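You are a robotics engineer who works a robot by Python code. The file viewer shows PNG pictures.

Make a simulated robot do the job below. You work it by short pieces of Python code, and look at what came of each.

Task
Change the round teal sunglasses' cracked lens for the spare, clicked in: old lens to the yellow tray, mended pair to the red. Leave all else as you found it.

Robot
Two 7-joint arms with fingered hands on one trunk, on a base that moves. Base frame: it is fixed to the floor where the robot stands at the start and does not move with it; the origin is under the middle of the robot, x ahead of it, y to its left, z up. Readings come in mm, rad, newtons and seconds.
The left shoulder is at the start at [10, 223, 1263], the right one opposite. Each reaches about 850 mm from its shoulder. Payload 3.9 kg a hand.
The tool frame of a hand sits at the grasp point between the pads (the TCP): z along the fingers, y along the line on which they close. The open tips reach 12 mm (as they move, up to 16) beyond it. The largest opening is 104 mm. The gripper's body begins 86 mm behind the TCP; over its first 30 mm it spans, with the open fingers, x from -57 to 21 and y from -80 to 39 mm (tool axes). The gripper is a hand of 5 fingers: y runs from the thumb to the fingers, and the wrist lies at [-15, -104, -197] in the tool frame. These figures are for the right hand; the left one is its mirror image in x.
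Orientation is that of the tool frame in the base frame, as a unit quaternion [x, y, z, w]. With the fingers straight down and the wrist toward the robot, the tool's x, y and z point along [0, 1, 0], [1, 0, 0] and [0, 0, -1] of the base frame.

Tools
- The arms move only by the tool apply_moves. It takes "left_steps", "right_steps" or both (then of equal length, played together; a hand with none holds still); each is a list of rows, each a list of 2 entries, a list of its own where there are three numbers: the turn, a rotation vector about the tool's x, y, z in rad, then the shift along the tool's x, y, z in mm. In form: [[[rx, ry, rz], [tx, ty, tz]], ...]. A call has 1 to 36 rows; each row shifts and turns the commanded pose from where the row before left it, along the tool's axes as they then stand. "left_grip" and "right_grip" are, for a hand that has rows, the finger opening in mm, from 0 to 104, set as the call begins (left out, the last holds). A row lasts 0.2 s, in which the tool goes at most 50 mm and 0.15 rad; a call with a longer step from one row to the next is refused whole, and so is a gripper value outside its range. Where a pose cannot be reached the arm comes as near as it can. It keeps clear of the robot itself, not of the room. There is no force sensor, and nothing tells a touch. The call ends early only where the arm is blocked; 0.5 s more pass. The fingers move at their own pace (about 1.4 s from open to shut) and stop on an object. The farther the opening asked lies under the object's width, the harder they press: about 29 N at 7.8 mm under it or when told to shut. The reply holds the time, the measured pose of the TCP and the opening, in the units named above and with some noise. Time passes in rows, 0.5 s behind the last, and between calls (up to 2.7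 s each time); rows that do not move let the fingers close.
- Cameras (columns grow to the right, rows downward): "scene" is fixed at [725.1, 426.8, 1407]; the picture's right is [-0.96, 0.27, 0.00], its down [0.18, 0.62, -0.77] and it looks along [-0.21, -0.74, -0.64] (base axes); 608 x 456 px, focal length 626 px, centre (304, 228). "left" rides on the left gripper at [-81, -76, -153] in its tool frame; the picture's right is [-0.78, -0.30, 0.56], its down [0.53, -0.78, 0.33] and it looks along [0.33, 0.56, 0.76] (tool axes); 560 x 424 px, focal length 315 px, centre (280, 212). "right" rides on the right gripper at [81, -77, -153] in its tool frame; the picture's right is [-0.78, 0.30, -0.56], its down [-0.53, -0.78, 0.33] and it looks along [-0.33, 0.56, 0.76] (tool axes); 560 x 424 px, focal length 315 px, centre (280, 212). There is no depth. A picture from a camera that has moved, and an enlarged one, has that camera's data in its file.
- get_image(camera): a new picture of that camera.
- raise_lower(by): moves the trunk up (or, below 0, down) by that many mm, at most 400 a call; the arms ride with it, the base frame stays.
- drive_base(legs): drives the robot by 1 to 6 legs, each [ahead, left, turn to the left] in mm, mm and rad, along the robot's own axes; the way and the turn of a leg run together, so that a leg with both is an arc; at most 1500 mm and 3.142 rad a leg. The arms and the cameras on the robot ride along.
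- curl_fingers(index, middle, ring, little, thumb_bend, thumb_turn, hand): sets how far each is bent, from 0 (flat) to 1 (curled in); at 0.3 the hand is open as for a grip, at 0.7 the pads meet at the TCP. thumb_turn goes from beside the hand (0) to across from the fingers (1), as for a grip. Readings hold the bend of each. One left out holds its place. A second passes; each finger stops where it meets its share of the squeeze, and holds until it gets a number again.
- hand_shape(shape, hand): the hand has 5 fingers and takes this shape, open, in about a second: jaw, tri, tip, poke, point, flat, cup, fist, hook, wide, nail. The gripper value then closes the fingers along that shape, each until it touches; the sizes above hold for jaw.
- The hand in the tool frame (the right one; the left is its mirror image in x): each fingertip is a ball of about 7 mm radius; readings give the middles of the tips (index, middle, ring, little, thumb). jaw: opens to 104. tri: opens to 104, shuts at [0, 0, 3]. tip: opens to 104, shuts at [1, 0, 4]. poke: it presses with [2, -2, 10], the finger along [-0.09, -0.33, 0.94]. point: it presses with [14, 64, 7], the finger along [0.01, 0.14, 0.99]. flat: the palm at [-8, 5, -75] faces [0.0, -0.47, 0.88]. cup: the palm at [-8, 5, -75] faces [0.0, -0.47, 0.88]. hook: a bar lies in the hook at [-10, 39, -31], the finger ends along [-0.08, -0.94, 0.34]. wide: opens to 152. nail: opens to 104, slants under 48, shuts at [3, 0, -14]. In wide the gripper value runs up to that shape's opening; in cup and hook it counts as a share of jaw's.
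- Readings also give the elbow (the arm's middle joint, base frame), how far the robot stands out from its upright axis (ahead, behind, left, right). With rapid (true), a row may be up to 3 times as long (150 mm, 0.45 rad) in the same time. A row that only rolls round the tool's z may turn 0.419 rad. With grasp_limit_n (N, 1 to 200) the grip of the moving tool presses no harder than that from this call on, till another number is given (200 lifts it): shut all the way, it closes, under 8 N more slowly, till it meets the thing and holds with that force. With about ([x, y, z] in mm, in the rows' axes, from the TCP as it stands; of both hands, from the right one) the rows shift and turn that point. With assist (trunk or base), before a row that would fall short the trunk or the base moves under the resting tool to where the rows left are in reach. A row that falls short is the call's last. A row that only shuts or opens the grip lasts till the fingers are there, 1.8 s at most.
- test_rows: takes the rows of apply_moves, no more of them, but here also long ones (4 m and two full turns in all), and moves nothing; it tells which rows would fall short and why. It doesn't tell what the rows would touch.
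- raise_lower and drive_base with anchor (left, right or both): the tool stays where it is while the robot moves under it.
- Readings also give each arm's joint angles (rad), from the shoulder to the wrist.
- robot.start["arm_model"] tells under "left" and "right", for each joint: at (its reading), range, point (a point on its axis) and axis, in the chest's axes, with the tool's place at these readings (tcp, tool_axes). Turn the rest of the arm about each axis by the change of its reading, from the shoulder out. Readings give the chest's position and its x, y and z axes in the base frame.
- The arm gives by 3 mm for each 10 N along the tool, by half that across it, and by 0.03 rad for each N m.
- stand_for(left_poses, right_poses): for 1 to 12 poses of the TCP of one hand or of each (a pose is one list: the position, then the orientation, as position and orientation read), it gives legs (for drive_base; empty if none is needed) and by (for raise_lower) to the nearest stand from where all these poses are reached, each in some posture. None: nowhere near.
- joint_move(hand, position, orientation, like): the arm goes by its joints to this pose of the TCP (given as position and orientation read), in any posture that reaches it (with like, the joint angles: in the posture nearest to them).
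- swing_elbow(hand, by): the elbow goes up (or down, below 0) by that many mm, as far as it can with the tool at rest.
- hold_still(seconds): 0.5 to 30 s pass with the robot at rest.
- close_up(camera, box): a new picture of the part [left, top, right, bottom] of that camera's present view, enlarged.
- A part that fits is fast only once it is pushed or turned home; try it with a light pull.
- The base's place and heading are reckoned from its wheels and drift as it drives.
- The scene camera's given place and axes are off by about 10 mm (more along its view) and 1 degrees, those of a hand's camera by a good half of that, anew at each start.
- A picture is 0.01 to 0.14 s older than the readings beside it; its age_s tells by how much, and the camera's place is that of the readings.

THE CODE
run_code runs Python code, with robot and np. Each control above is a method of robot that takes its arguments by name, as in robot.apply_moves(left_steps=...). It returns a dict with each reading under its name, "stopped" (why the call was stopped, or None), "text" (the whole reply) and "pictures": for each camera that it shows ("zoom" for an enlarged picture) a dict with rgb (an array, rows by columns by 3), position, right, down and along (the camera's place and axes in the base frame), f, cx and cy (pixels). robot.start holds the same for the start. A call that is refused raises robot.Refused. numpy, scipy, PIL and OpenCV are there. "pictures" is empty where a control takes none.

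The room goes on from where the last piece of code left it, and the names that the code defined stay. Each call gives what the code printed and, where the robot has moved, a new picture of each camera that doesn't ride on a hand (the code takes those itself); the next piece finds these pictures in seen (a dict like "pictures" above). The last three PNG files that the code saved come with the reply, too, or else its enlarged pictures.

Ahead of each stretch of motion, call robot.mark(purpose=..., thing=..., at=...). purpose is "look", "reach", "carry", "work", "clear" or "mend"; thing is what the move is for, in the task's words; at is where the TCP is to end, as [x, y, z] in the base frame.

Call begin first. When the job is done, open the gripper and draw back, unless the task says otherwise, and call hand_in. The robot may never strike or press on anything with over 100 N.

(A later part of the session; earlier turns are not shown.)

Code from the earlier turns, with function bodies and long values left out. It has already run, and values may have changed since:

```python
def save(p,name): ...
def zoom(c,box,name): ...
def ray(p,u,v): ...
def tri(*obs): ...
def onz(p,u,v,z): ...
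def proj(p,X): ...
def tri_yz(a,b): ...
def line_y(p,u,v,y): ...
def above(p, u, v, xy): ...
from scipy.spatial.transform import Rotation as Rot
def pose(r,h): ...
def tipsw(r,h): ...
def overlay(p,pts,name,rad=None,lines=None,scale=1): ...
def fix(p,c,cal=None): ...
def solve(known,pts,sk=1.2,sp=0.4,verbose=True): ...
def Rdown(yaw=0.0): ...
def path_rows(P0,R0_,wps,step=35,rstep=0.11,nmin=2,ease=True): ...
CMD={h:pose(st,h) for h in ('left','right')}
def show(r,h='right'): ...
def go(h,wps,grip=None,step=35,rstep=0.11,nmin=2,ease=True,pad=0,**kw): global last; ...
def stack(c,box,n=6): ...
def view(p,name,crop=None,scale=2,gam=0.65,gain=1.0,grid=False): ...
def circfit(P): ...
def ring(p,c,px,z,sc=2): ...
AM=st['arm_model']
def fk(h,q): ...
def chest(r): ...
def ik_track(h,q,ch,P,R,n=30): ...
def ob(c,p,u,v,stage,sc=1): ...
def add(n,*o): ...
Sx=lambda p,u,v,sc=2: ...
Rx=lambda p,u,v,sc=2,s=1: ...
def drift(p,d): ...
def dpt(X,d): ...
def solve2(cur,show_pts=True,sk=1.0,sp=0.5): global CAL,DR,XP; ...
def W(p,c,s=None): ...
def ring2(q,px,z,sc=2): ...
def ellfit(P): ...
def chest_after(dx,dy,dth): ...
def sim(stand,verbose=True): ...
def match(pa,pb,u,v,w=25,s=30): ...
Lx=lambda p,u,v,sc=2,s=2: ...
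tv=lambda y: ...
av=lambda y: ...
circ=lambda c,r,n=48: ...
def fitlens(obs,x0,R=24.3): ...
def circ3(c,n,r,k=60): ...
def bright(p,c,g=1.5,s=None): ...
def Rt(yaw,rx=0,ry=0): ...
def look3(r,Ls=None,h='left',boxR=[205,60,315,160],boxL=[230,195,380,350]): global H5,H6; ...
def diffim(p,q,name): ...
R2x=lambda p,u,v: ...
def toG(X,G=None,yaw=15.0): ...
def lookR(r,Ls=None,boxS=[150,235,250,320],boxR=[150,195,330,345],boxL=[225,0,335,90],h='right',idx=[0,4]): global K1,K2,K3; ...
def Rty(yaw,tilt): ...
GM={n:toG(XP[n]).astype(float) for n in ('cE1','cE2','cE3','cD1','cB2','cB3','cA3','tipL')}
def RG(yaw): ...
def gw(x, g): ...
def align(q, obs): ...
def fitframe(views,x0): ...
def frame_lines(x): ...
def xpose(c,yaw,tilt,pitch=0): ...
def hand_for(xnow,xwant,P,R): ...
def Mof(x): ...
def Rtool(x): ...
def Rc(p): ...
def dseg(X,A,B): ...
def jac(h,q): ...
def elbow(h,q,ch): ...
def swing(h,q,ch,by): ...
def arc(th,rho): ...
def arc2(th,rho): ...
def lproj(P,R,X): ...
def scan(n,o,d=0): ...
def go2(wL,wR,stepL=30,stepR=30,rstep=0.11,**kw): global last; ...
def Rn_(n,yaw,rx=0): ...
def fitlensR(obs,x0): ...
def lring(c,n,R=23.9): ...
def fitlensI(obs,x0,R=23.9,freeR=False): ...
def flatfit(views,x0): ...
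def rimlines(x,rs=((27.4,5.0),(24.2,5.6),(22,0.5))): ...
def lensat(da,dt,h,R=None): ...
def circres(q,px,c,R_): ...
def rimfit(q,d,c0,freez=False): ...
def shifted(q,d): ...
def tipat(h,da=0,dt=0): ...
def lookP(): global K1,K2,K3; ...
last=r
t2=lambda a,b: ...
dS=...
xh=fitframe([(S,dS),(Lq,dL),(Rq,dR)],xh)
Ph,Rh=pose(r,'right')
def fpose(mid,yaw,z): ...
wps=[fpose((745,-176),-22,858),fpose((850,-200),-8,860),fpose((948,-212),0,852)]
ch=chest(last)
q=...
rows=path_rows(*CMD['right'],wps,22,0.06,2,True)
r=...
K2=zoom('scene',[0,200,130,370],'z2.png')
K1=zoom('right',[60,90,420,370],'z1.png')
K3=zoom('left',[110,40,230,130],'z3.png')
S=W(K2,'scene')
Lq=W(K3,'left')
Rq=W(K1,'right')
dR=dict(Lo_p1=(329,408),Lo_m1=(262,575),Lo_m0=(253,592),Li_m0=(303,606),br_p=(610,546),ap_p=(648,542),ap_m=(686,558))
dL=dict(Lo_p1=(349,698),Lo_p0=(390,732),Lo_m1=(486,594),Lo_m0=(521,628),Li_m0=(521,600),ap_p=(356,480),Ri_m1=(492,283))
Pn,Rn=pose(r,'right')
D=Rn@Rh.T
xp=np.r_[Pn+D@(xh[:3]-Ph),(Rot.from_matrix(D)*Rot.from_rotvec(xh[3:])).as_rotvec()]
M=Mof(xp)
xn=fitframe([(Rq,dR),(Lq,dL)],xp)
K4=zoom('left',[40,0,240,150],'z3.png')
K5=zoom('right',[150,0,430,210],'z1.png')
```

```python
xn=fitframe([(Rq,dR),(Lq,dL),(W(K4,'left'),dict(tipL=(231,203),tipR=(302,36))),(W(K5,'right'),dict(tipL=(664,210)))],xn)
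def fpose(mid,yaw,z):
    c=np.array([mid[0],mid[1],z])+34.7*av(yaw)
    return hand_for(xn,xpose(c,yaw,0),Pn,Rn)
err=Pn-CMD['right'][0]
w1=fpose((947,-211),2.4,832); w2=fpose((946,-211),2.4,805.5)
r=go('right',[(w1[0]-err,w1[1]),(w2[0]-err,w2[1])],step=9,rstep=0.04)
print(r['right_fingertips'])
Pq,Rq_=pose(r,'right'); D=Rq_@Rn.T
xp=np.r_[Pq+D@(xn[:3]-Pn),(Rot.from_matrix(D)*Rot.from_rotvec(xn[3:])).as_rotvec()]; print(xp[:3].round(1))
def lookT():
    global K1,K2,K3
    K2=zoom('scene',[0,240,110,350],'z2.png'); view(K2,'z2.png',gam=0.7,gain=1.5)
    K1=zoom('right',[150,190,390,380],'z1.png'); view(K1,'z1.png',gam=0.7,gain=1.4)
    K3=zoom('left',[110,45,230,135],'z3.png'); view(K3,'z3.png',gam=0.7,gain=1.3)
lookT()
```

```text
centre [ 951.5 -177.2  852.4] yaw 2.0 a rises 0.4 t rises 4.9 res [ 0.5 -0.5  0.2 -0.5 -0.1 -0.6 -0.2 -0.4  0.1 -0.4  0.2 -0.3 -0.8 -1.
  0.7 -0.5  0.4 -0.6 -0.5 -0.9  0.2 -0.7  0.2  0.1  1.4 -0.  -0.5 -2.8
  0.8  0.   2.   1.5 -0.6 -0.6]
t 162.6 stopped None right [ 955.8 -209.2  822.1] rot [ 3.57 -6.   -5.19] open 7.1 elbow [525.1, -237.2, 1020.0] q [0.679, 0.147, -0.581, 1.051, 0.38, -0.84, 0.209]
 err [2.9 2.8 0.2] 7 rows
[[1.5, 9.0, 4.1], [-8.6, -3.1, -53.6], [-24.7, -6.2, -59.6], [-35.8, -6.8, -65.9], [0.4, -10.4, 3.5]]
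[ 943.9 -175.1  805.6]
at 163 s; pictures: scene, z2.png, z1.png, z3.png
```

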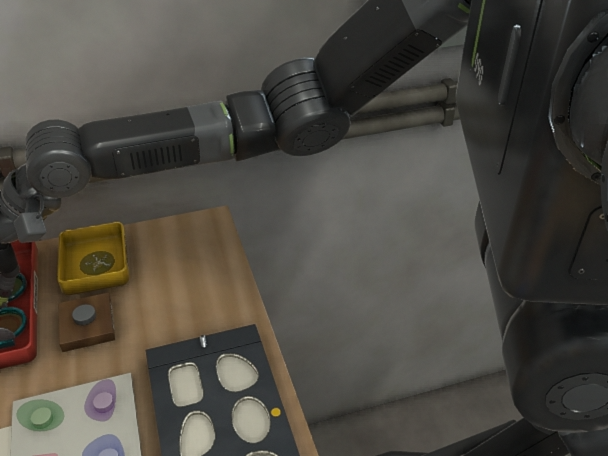

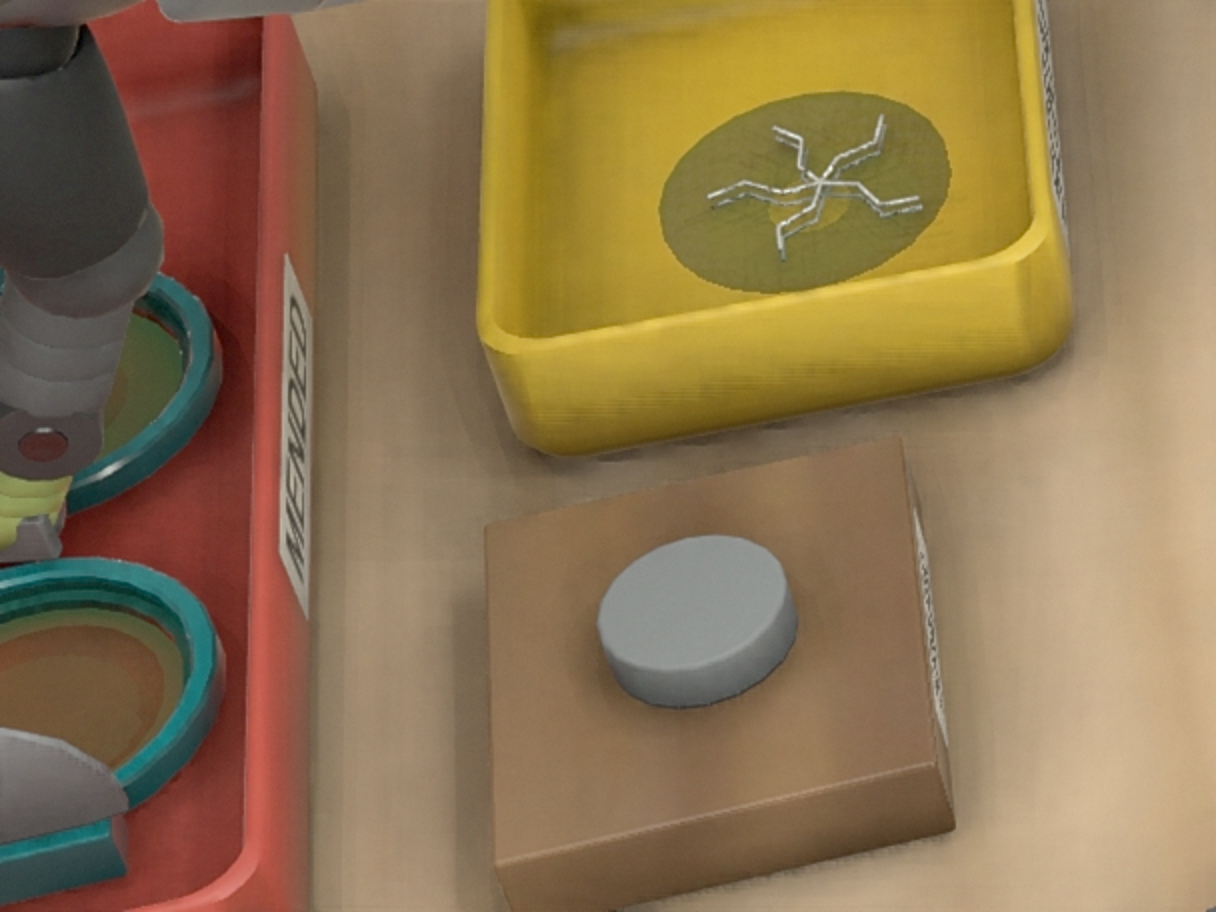

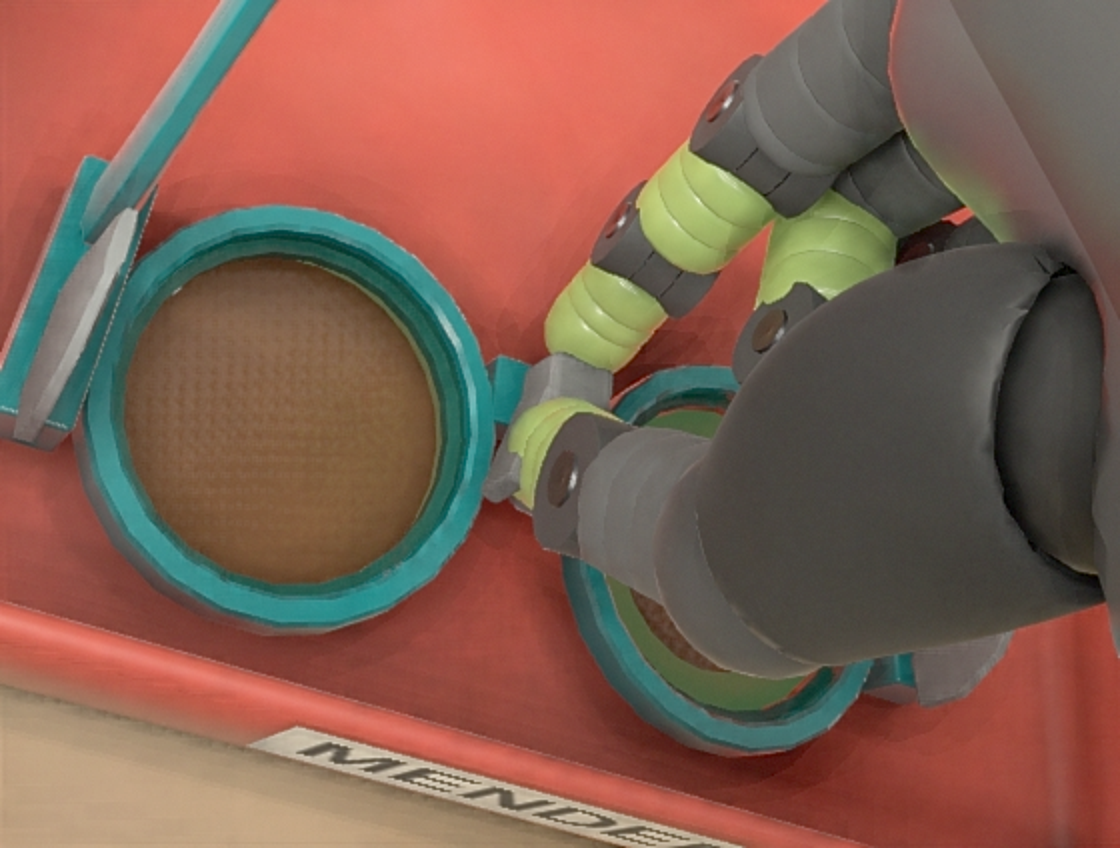

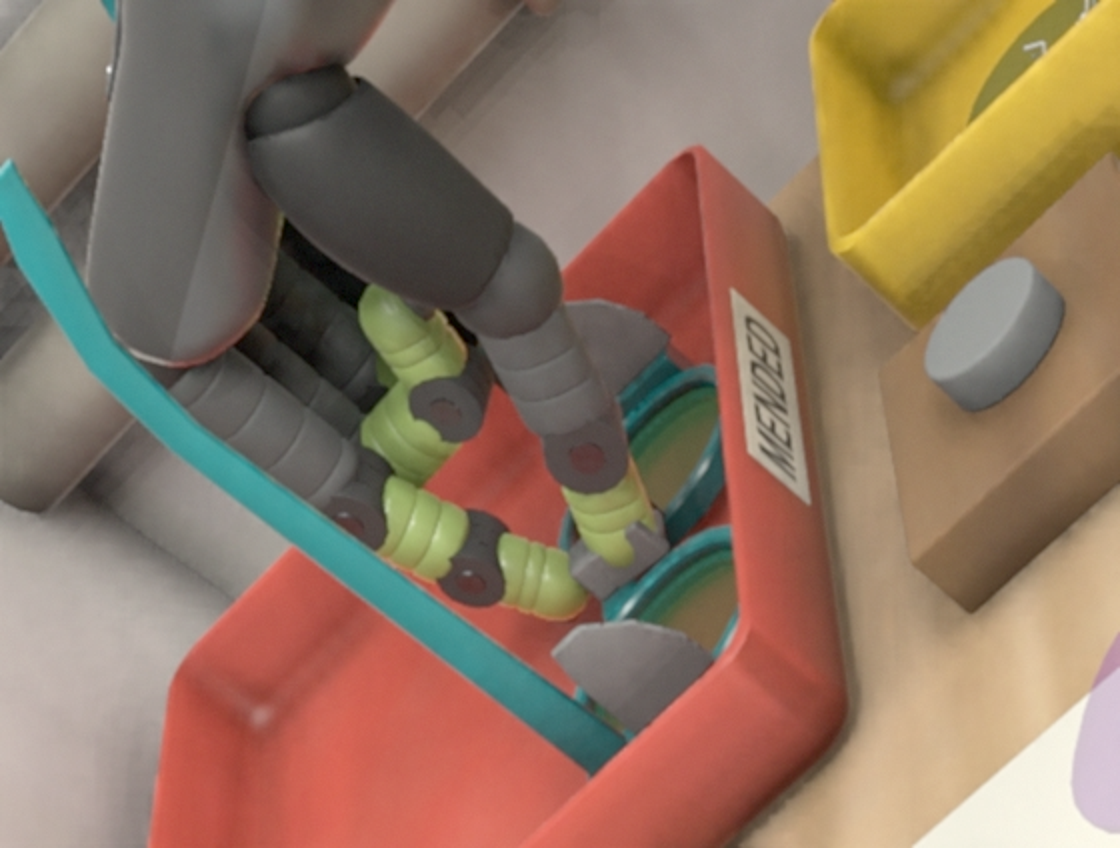

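```python
P,R=CMD['right']
r=go('right',[(P+[0,0,-2.0],R)],nmin=1)
robot.mark(purpose='clear',thing='mended pair',at=[955,-210,820])
r=go('right',[CMD['right']],grip=20,nmin=1,pad=1)
print(r['right_fingertips'])
lookT()
```

```text
t 163.0 stopped None right [ 954.1 -208.4  820. ] rot [ 3.57 -6.   -5.19] open 7.1 elbow [524.3, -239.9, 1020.7] q [0.677, 0.147, -0.581, 1.047, 0.379, -0.834, 0.209]
 err [1.2 3.6 0.1] 1 rows
t 164.6 stopped None right [ 953.9 -208.2  820. ] rot [ 3.41 -6.   -5.19] open 17.7 elbow [524.3, -239.9, 1020.7] q [0.677, 0.147, -0.581, 1.047, 0.377, -0.834, 0.209]
 err [1.  3.8 0.1] 2 rows
[[0.1, 16.7, 3.8], [-8.8, -3.7, -47.2], [-25.5, -8.0, -55.4], [-36.3, -7.9, -61.6], [-0.1, -18.8, 2.4]]
at 165 s; pictures: scene, z2.png, z1.png, z3.png
```

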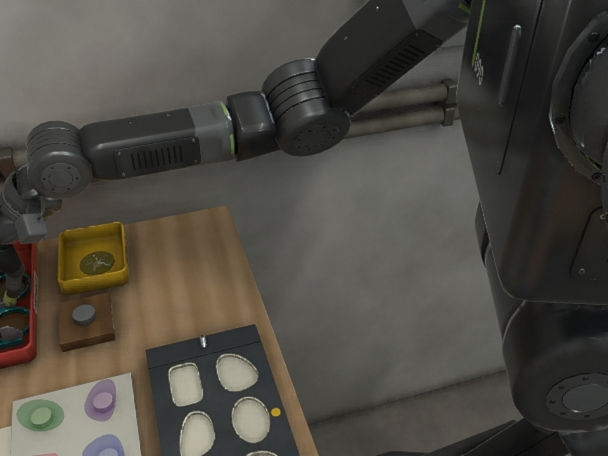

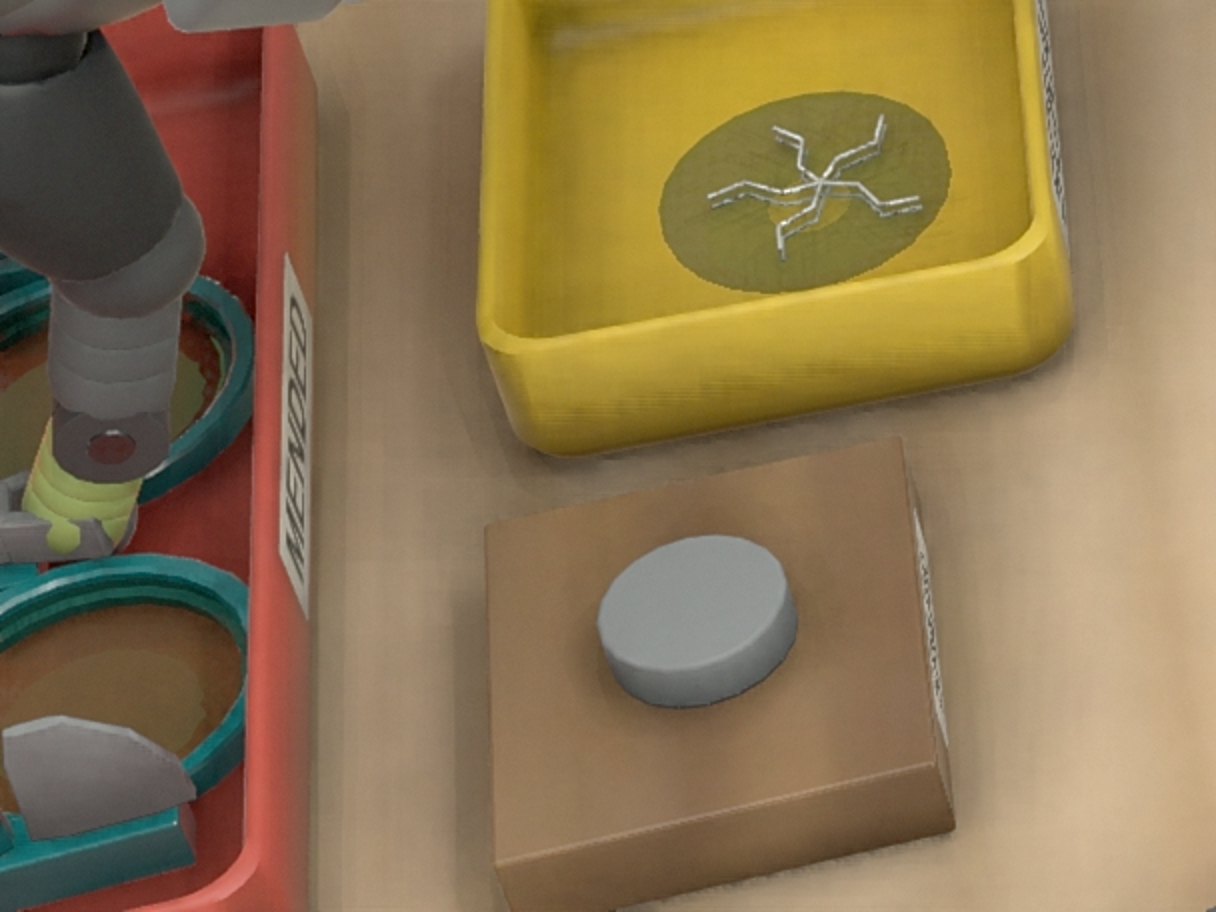

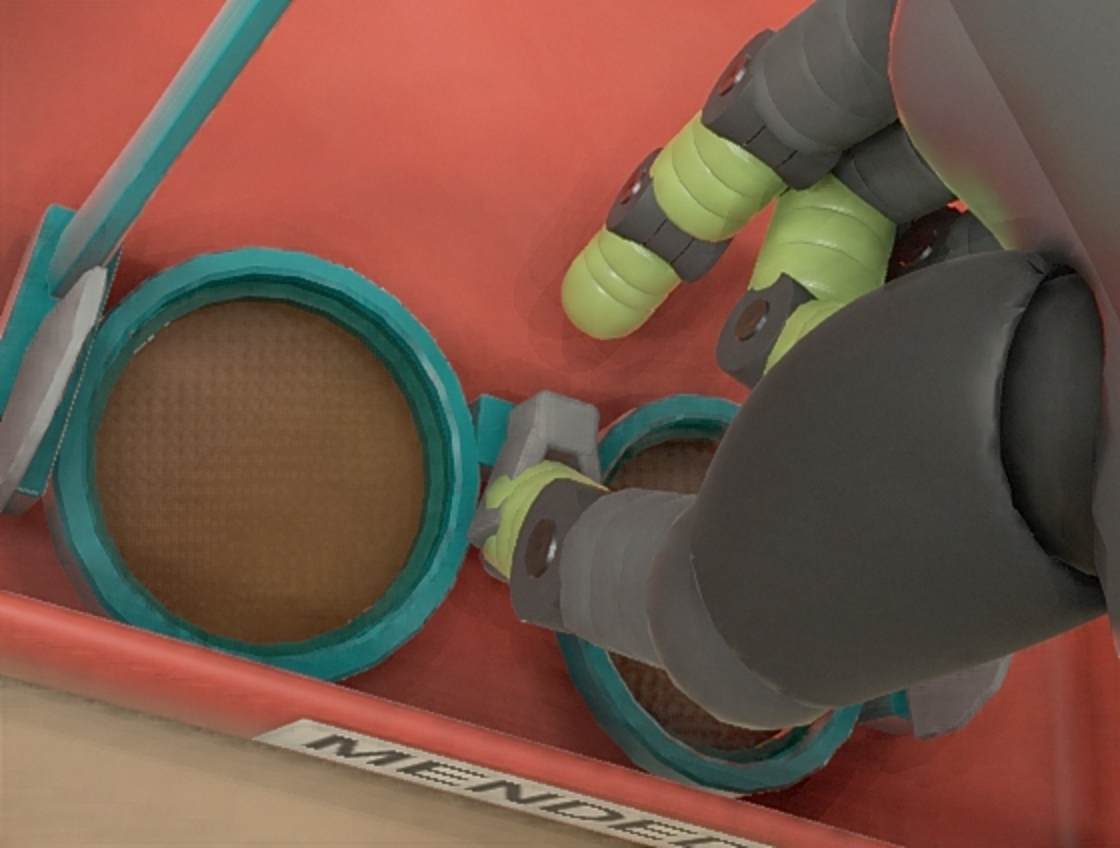

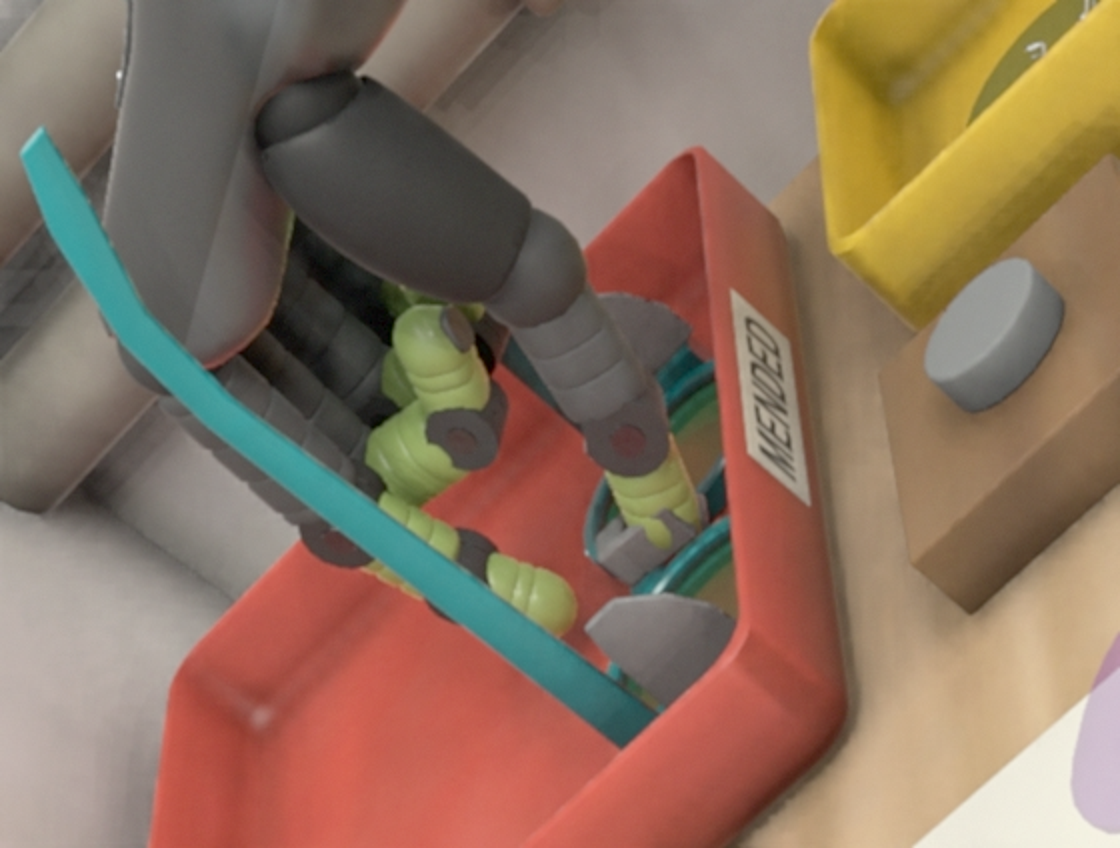

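```python
r=go('right',[CMD['right']],grip=32,nmin=1,pad=1)
print(r['right_fingertips'])
lookT()
```

```text
t 166.0 stopped None right [ 953.8 -208.2  819.5] rot [ 3.41 -6.   -5.19] open 32.3 elbow [524.3, -239.9, 1020.7] q [0.675, 0.147, -0.581, 1.047, 0.379, -0.834, 0.209]
 err [ 0.9  3.8 -0.4] 2 rows
[[0.0, 23.7, 4.0], [-8.8, -3.7, -47.2], [-25.5, -8.0, -55.4], [-36.3, -7.9, -61.6], [1.6, -25.8, 3.5]]
at 166 s; pictures: scene, z2.png, z1.png, z3.png
```

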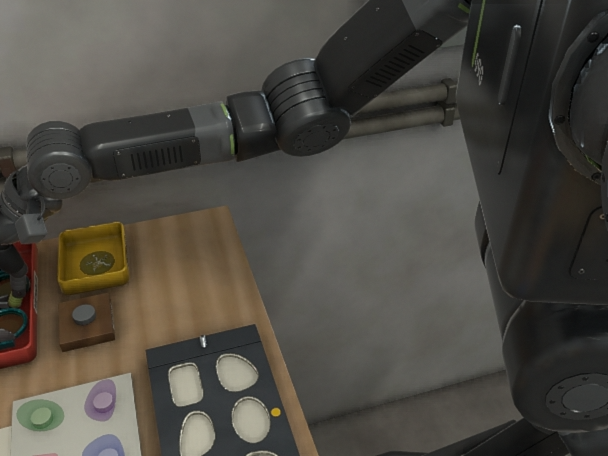

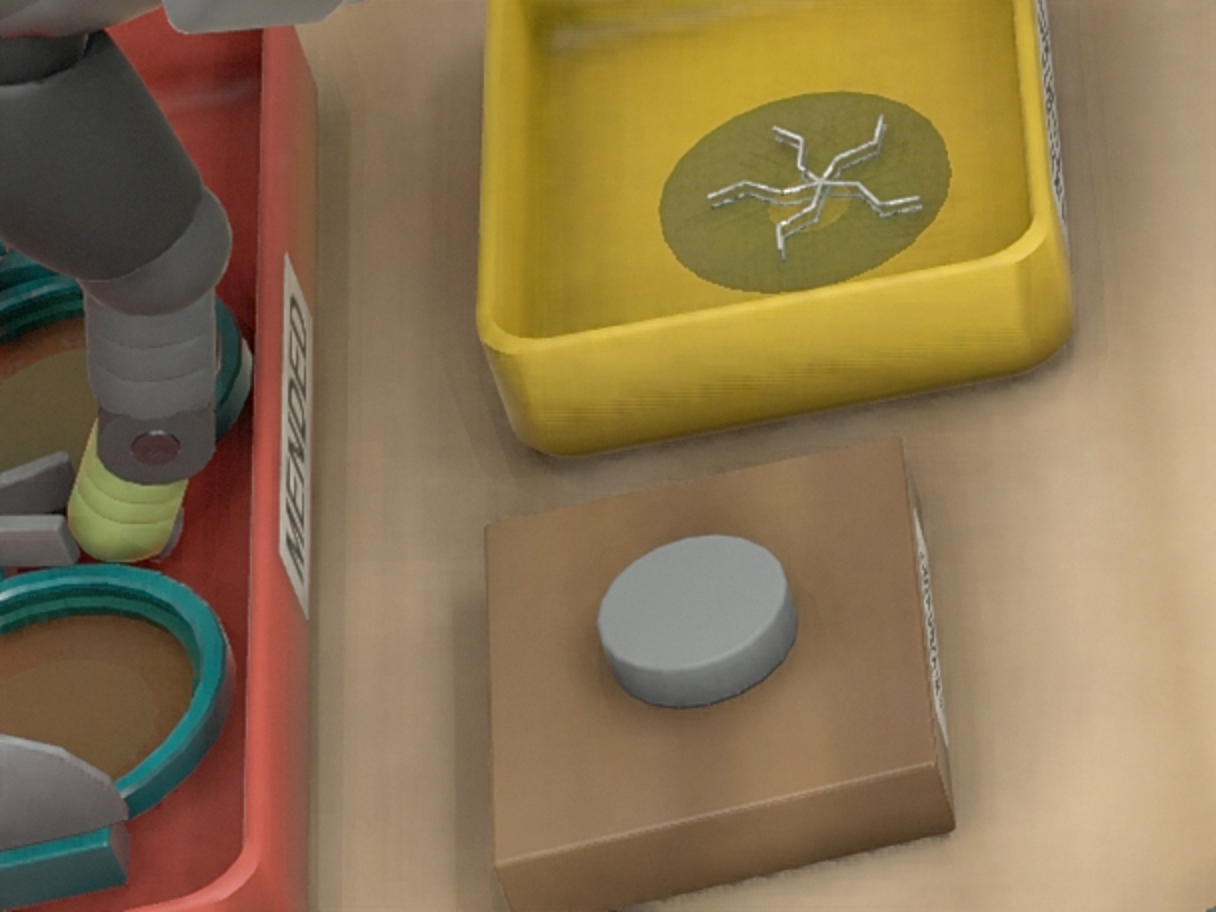

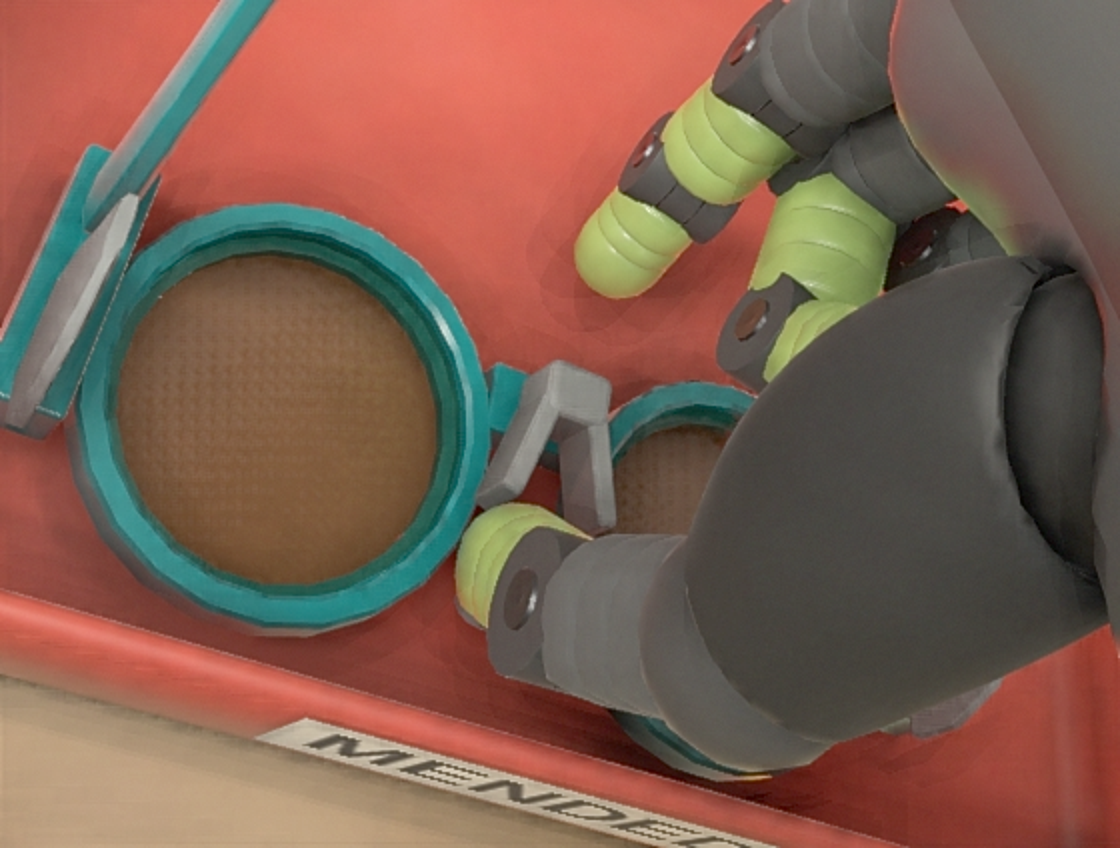

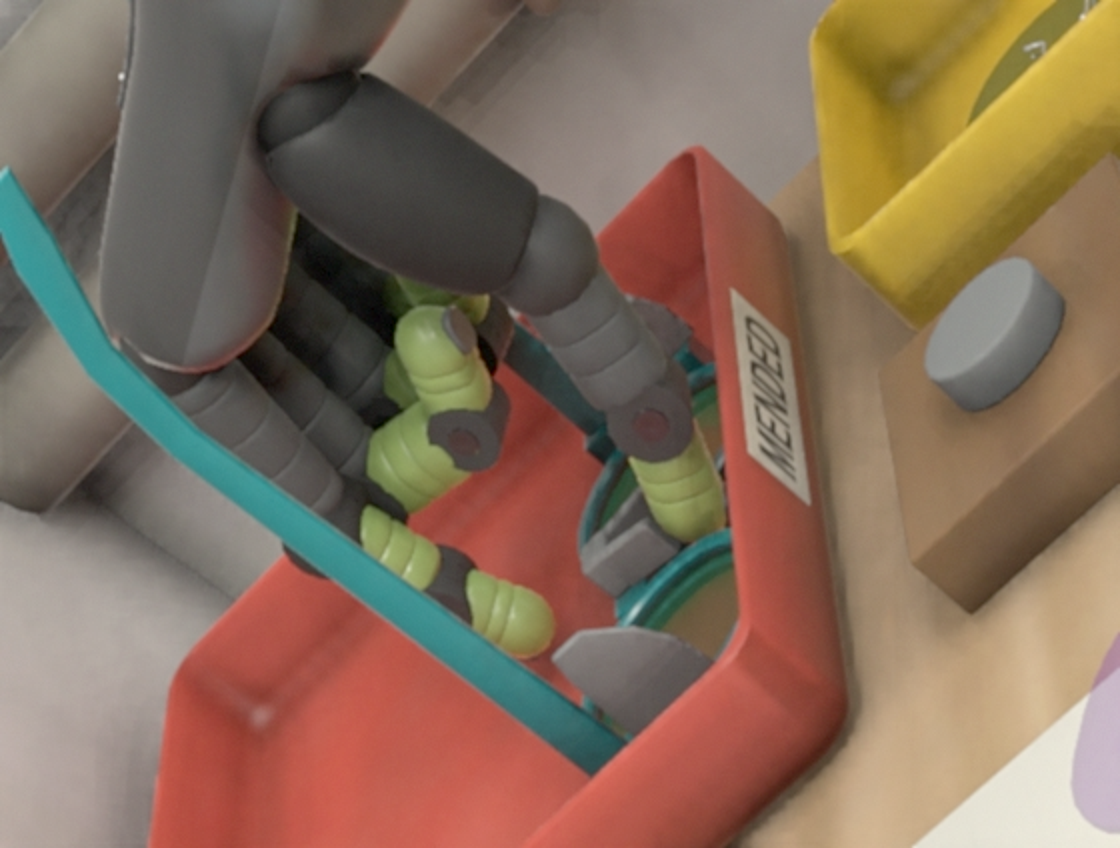

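```python
print(CMD['right'])
print({k:v for k,v in last.items() if k not in ('pictures','text')})
lookT()
```

```text
(array([ 952.90536961, -211.96455892,  819.92221181]), array([[ 0.0901143 ,  0.99065777,  0.10235523],
       [ 0.99323821, -0.09694779,  0.06386691],
       [ 0.07319336,  0.09590781, -0.99269553]]))
{'stopped': None, 't': 166.0, 'left_position': [763.5, 293.3, 896.6], 'left_orientation': [0.998, 0.021, -0.004, 0.052], 'left_opening': 40.5, 'left_shape': 'tri', 'left_bend': [0.53, 0.54, 0.95, 0.96, 0.55, 1.0], 'left_fingertips': [[-8.3, 28.9, 4.5], [8.9, 28.0, 4.5], [25.6, -7.7, -55.8], [36.3, -8.5, -61.2], [-0.4, -28.5, 2.9]], 'left_joint angles': [-0.159, 1.628, -0.539, 2.033, 2.272, -0.506, -1.429], 'left_elbow': [608.3, 590.7, 1266.7], 'right_position': [953.8, -208.2, 819.5], 'right_orientation': [0.737, 0.673, 0.058, 0.016], 'right_opening': 32.3, 'right_shape': 'tip', 'right_bend': [0.57, 0.93, 0.95, 0.96, 0.57, 1.0], 'right_fingertips': [[0.0, 23.7, 4.0], [-8.8, -3.7, -47.2], [-25.5, -8.0, -55.4], [-36.3, -7.9, -61.6], [1.6, -25.8, 3.5]], 'right_joint angles': [0.675, 0.147, -0.581, 1.047, 0.379, -0.834, 0.209], 'right_elbow': [524.3, -239.9, 1020.7], "right joints allow a turn about the tool's z of": [1.396, -0.873], 'trunk travel left (down, up)': [-377.0, 14.0], 'robot x, y, heading': [396.2, 82.8, -0.338], 'stands out': [665.0, 312.0, 618.0, 333.0], 'chest position': [372.0, 92.4, 1262.6], 'chest axes': [[0.9423, -0.3348, -0.0019], [0.3348, 0.9423, -0.0016], [0.0023, 0.0009, 1.0]]}
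at 166 s; pictures: z2.png, z1.png, z3.png
```

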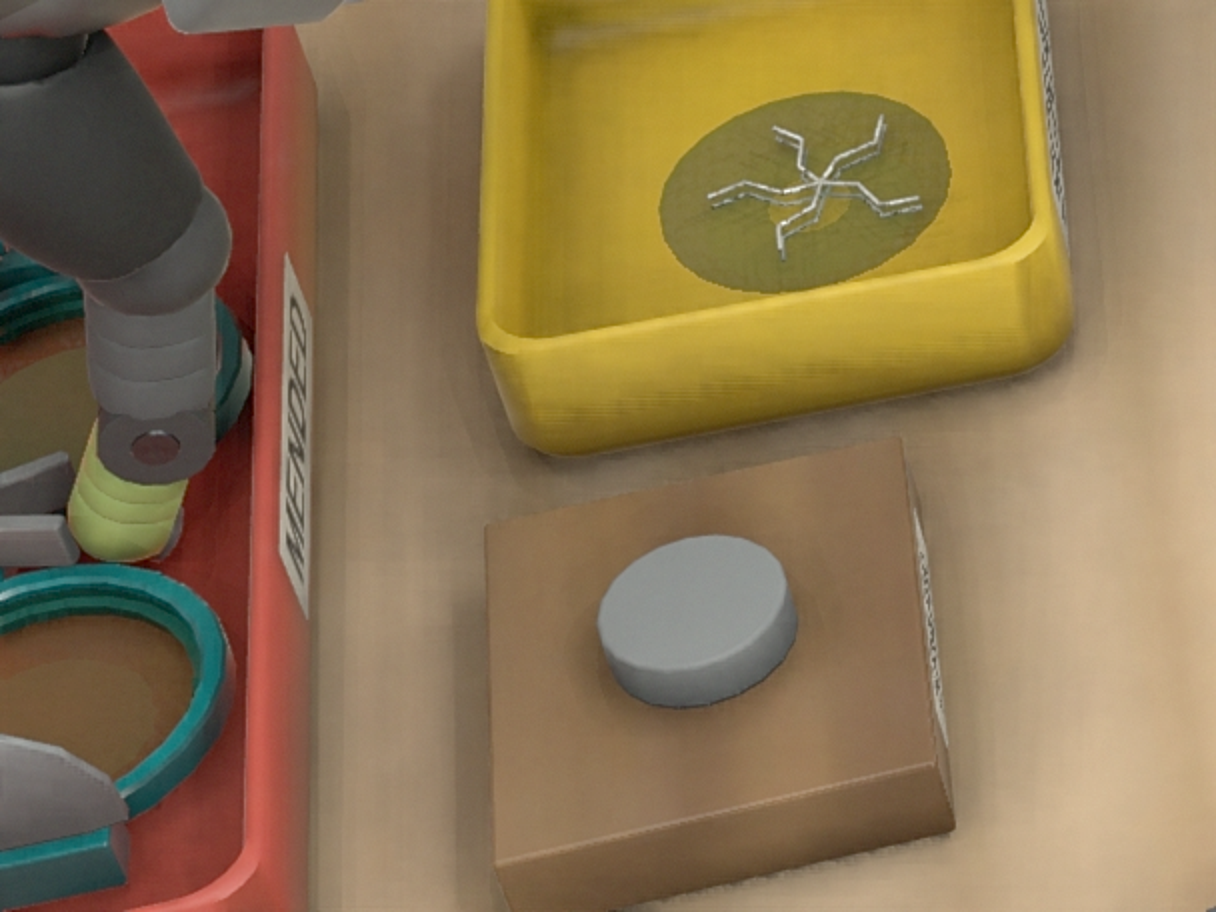

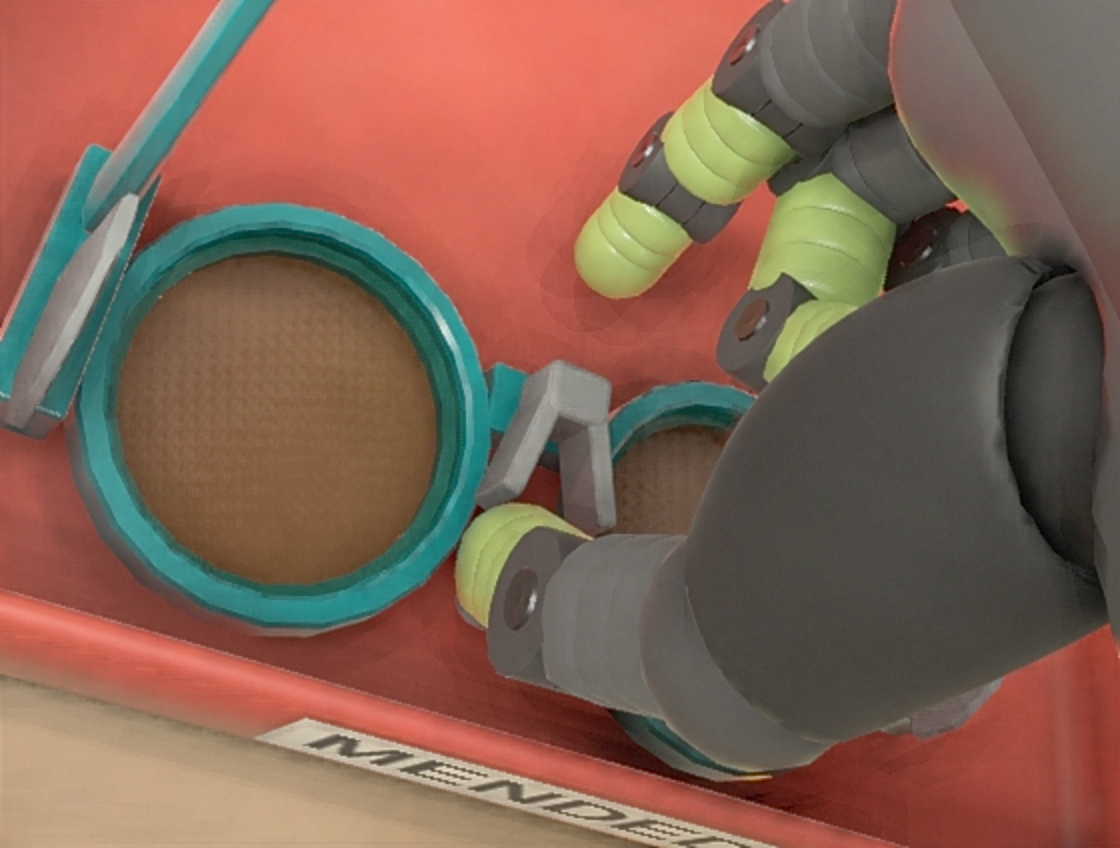

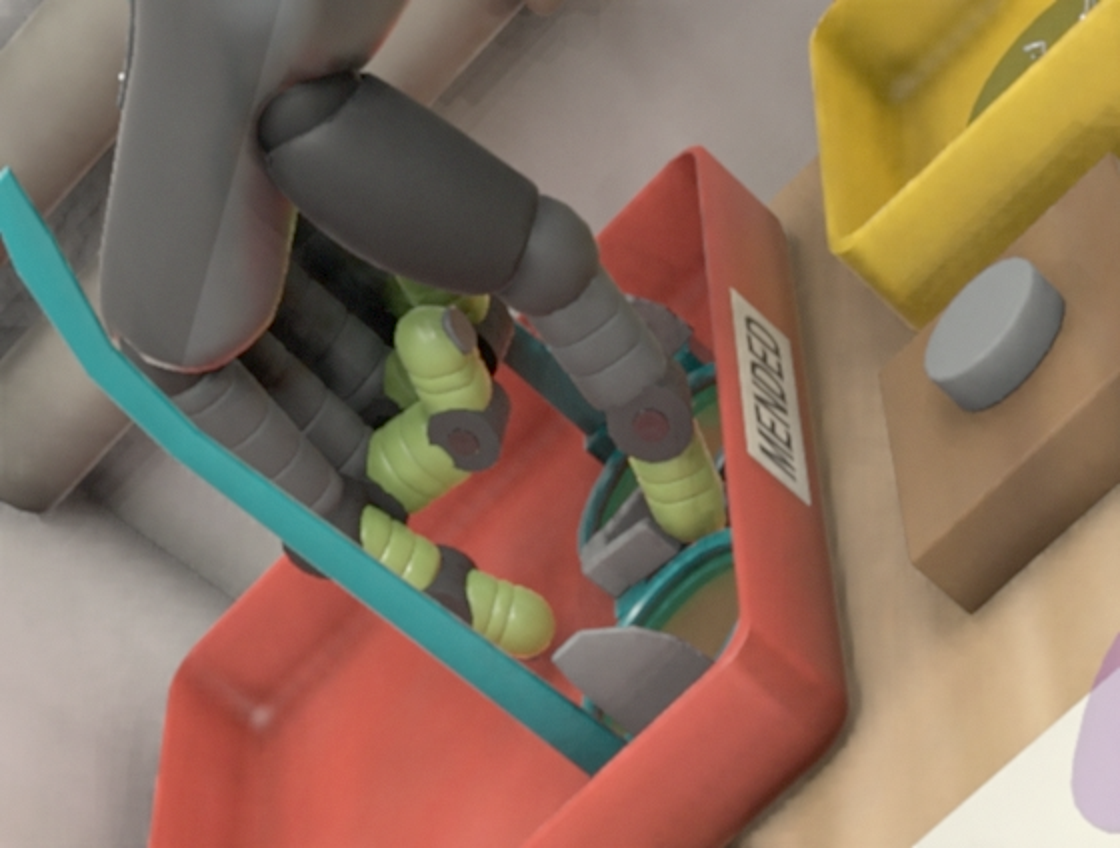

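```python
P0,R0=CMD['right']
P1=P0+np.array([-2.0,1.0,26])
robot.mark(purpose='clear',thing='mended sunglasses',at=[float(v) for v in P1.round()])
r=go('right',[(P1,R0)],step=7,nmin=4)
lookT()
```

```text
t 167.5 stopped None right [ 952.4 -209.6  846.7] rot [ 3.41 -6.   -5.19] open 31.7 elbow [520.1, -244.9, 1022.5] q [0.677, 0.166, -0.572, 1.138, 0.377, -0.916, 0.23]
 err [1.5 1.4 0.8] 5 rows
at 168 s; pictures: scene, z2.png, z1.png, z3.png
```

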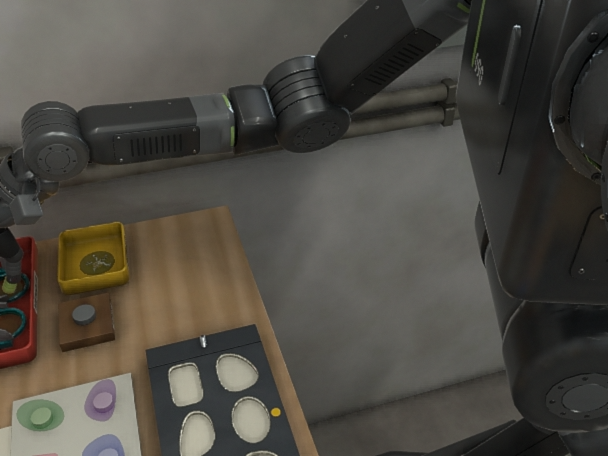

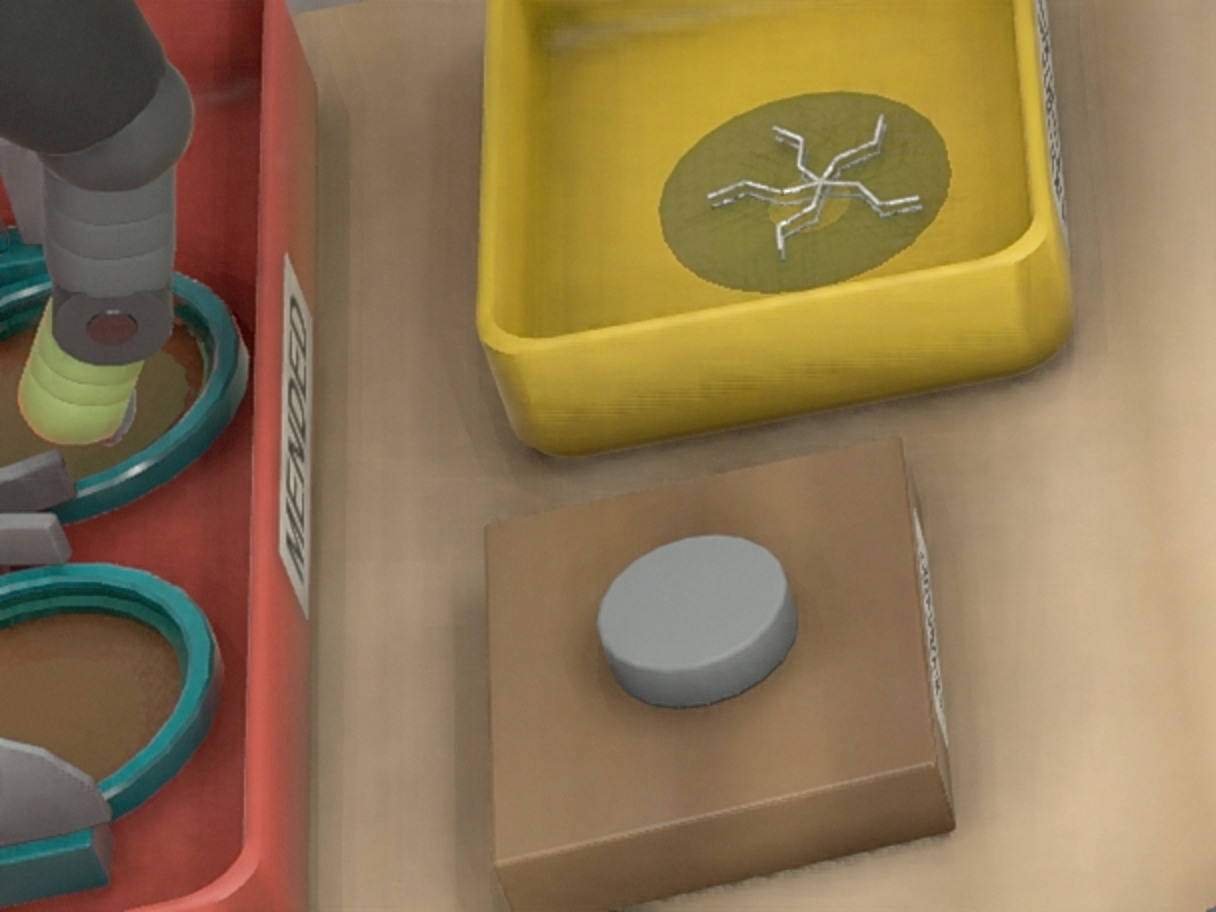

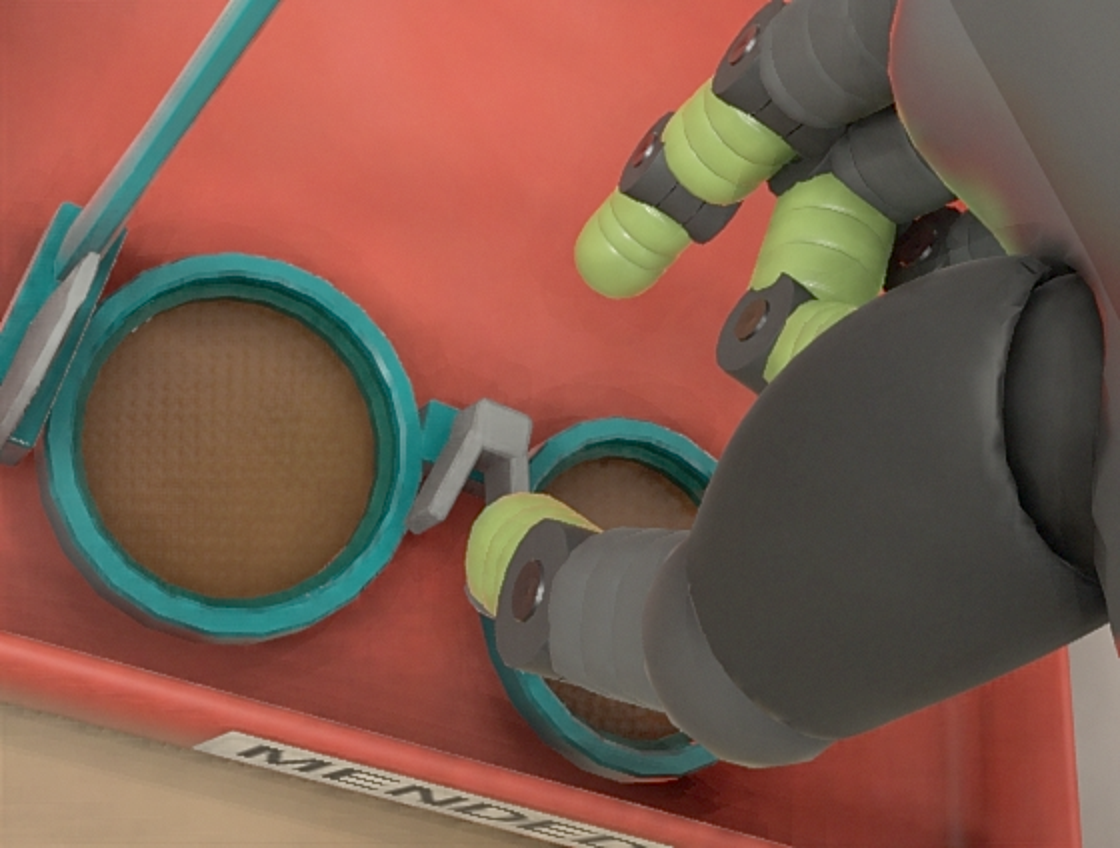

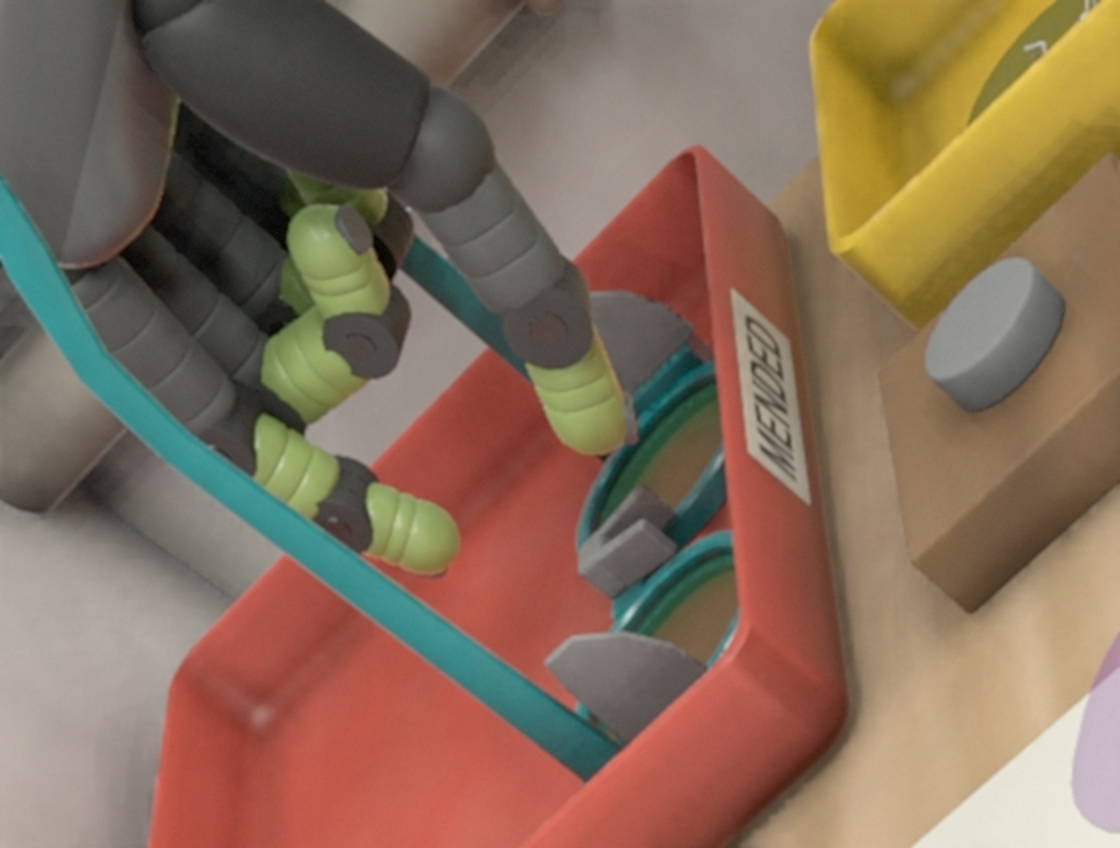

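```python
P0,R0=CMD['right']
q=last['right_joint angles']
W=[(np.array([949,-204,890.]),R0),(np.array([944,-201,975.]),Rt(-3,-12,2)),(np.array([880,-160,1000.]),Rt(0,-16,0)),(np.array([850,-140,1005.]),Rt(0,-18,0))]
for P,R in W:
    q,e,el,wr=ik_track('right',q,chest(last),P,R,20)
    print(P,q.round(2),round(e,1),el.round(),wr.round())
print(AM['right']['range'])
rows=path_rows(P0,R0,W,35,0.11,2,True)
print(len(rows)); print(robot.test_rows(right_steps=rows)['text'])
```

```text
[ 949. -204.  890.] [ 0.7   0.18 -0.56  1.27  0.38 -1.05  0.27] 0.0 [ 526. -251. 1026.] [ 824. -221. 1075.]
[ 944. -201.  975.] [ 0.72  0.23 -0.54  1.51  0.37 -1.18  0.29] 0.0 [ 524. -268. 1033.] [ 800. -214. 1146.]
[ 880. -160. 1000.] [ 0.58  0.29 -0.57  1.87  0.29 -1.29  0.37] 0.0 [ 483. -272. 1007.] [ 725. -175. 1161.]
[ 850. -140. 1005.] [ 0.5   0.3  -0.59  2.02  0.22 -1.33  0.42] 0.0 [ 463. -268.  995.] [ 690. -155. 1160.]
[[-1.15192, 2.96706], [-0.40143, 2.56563], [-2.56563, 2.56563], [0.03491, 2.51327], [-2.86234, 2.86234], [-2.00713, 2.00713], [-3.00197, 3.00197]]
9
every row is in reach
right fingertips at the last pose, as now bent (base frame): [[875.0, -138.0, 1008.0], [833.0, -147.0, 1048.0], [827.0, -163.0, 1056.0], [825.0, -174.0, 1061.0], [830.0, -138.0, 995.0]]
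at 168 s; pictures: scene
```

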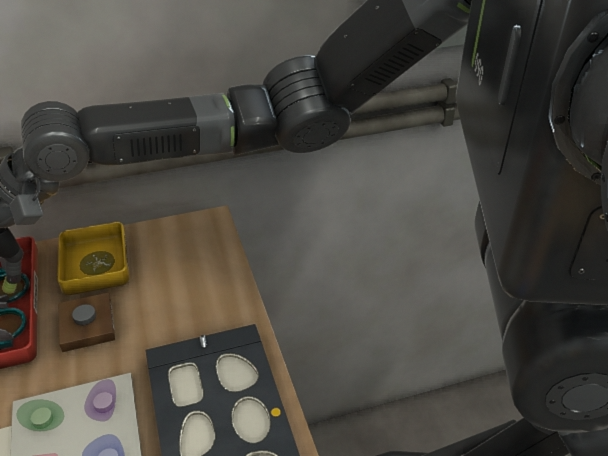

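```python
W1=[(np.array([949,-204,885.]),R0),(np.array([942,-199,978.]),Rt(-4,-10,2))]
robot.mark(purpose='clear',thing='mended sunglasses',at=[942,-199,978])
r=go('right',W1,step=22,nmin=2)
print(r['right_elbow'])
pr=robot.get_image(camera='right')['pictures']['right']; view(pr,'z1.png',gam=0.75,gain=1.3)
pl=zoom('left',[60,0,260,150],'z3.png'); view(pl,'z3.png',gam=0.7,gain=1.3)
```

```text
t 169.5 stopped None right [ 944.3 -192.8  979.3] rot [ 1.38 -9.82 -4.22] open 31.7 elbow [531.2, -271.8, 1044.9] q [0.766, 0.236, -0.597, 1.497, 0.377, -1.227, 0.349]
 err [2.3 6.2 1.3] 8 rows
[531.2, -271.8, 1044.9]
at 170 s; pictures: scene, z1.png, z3.png
```

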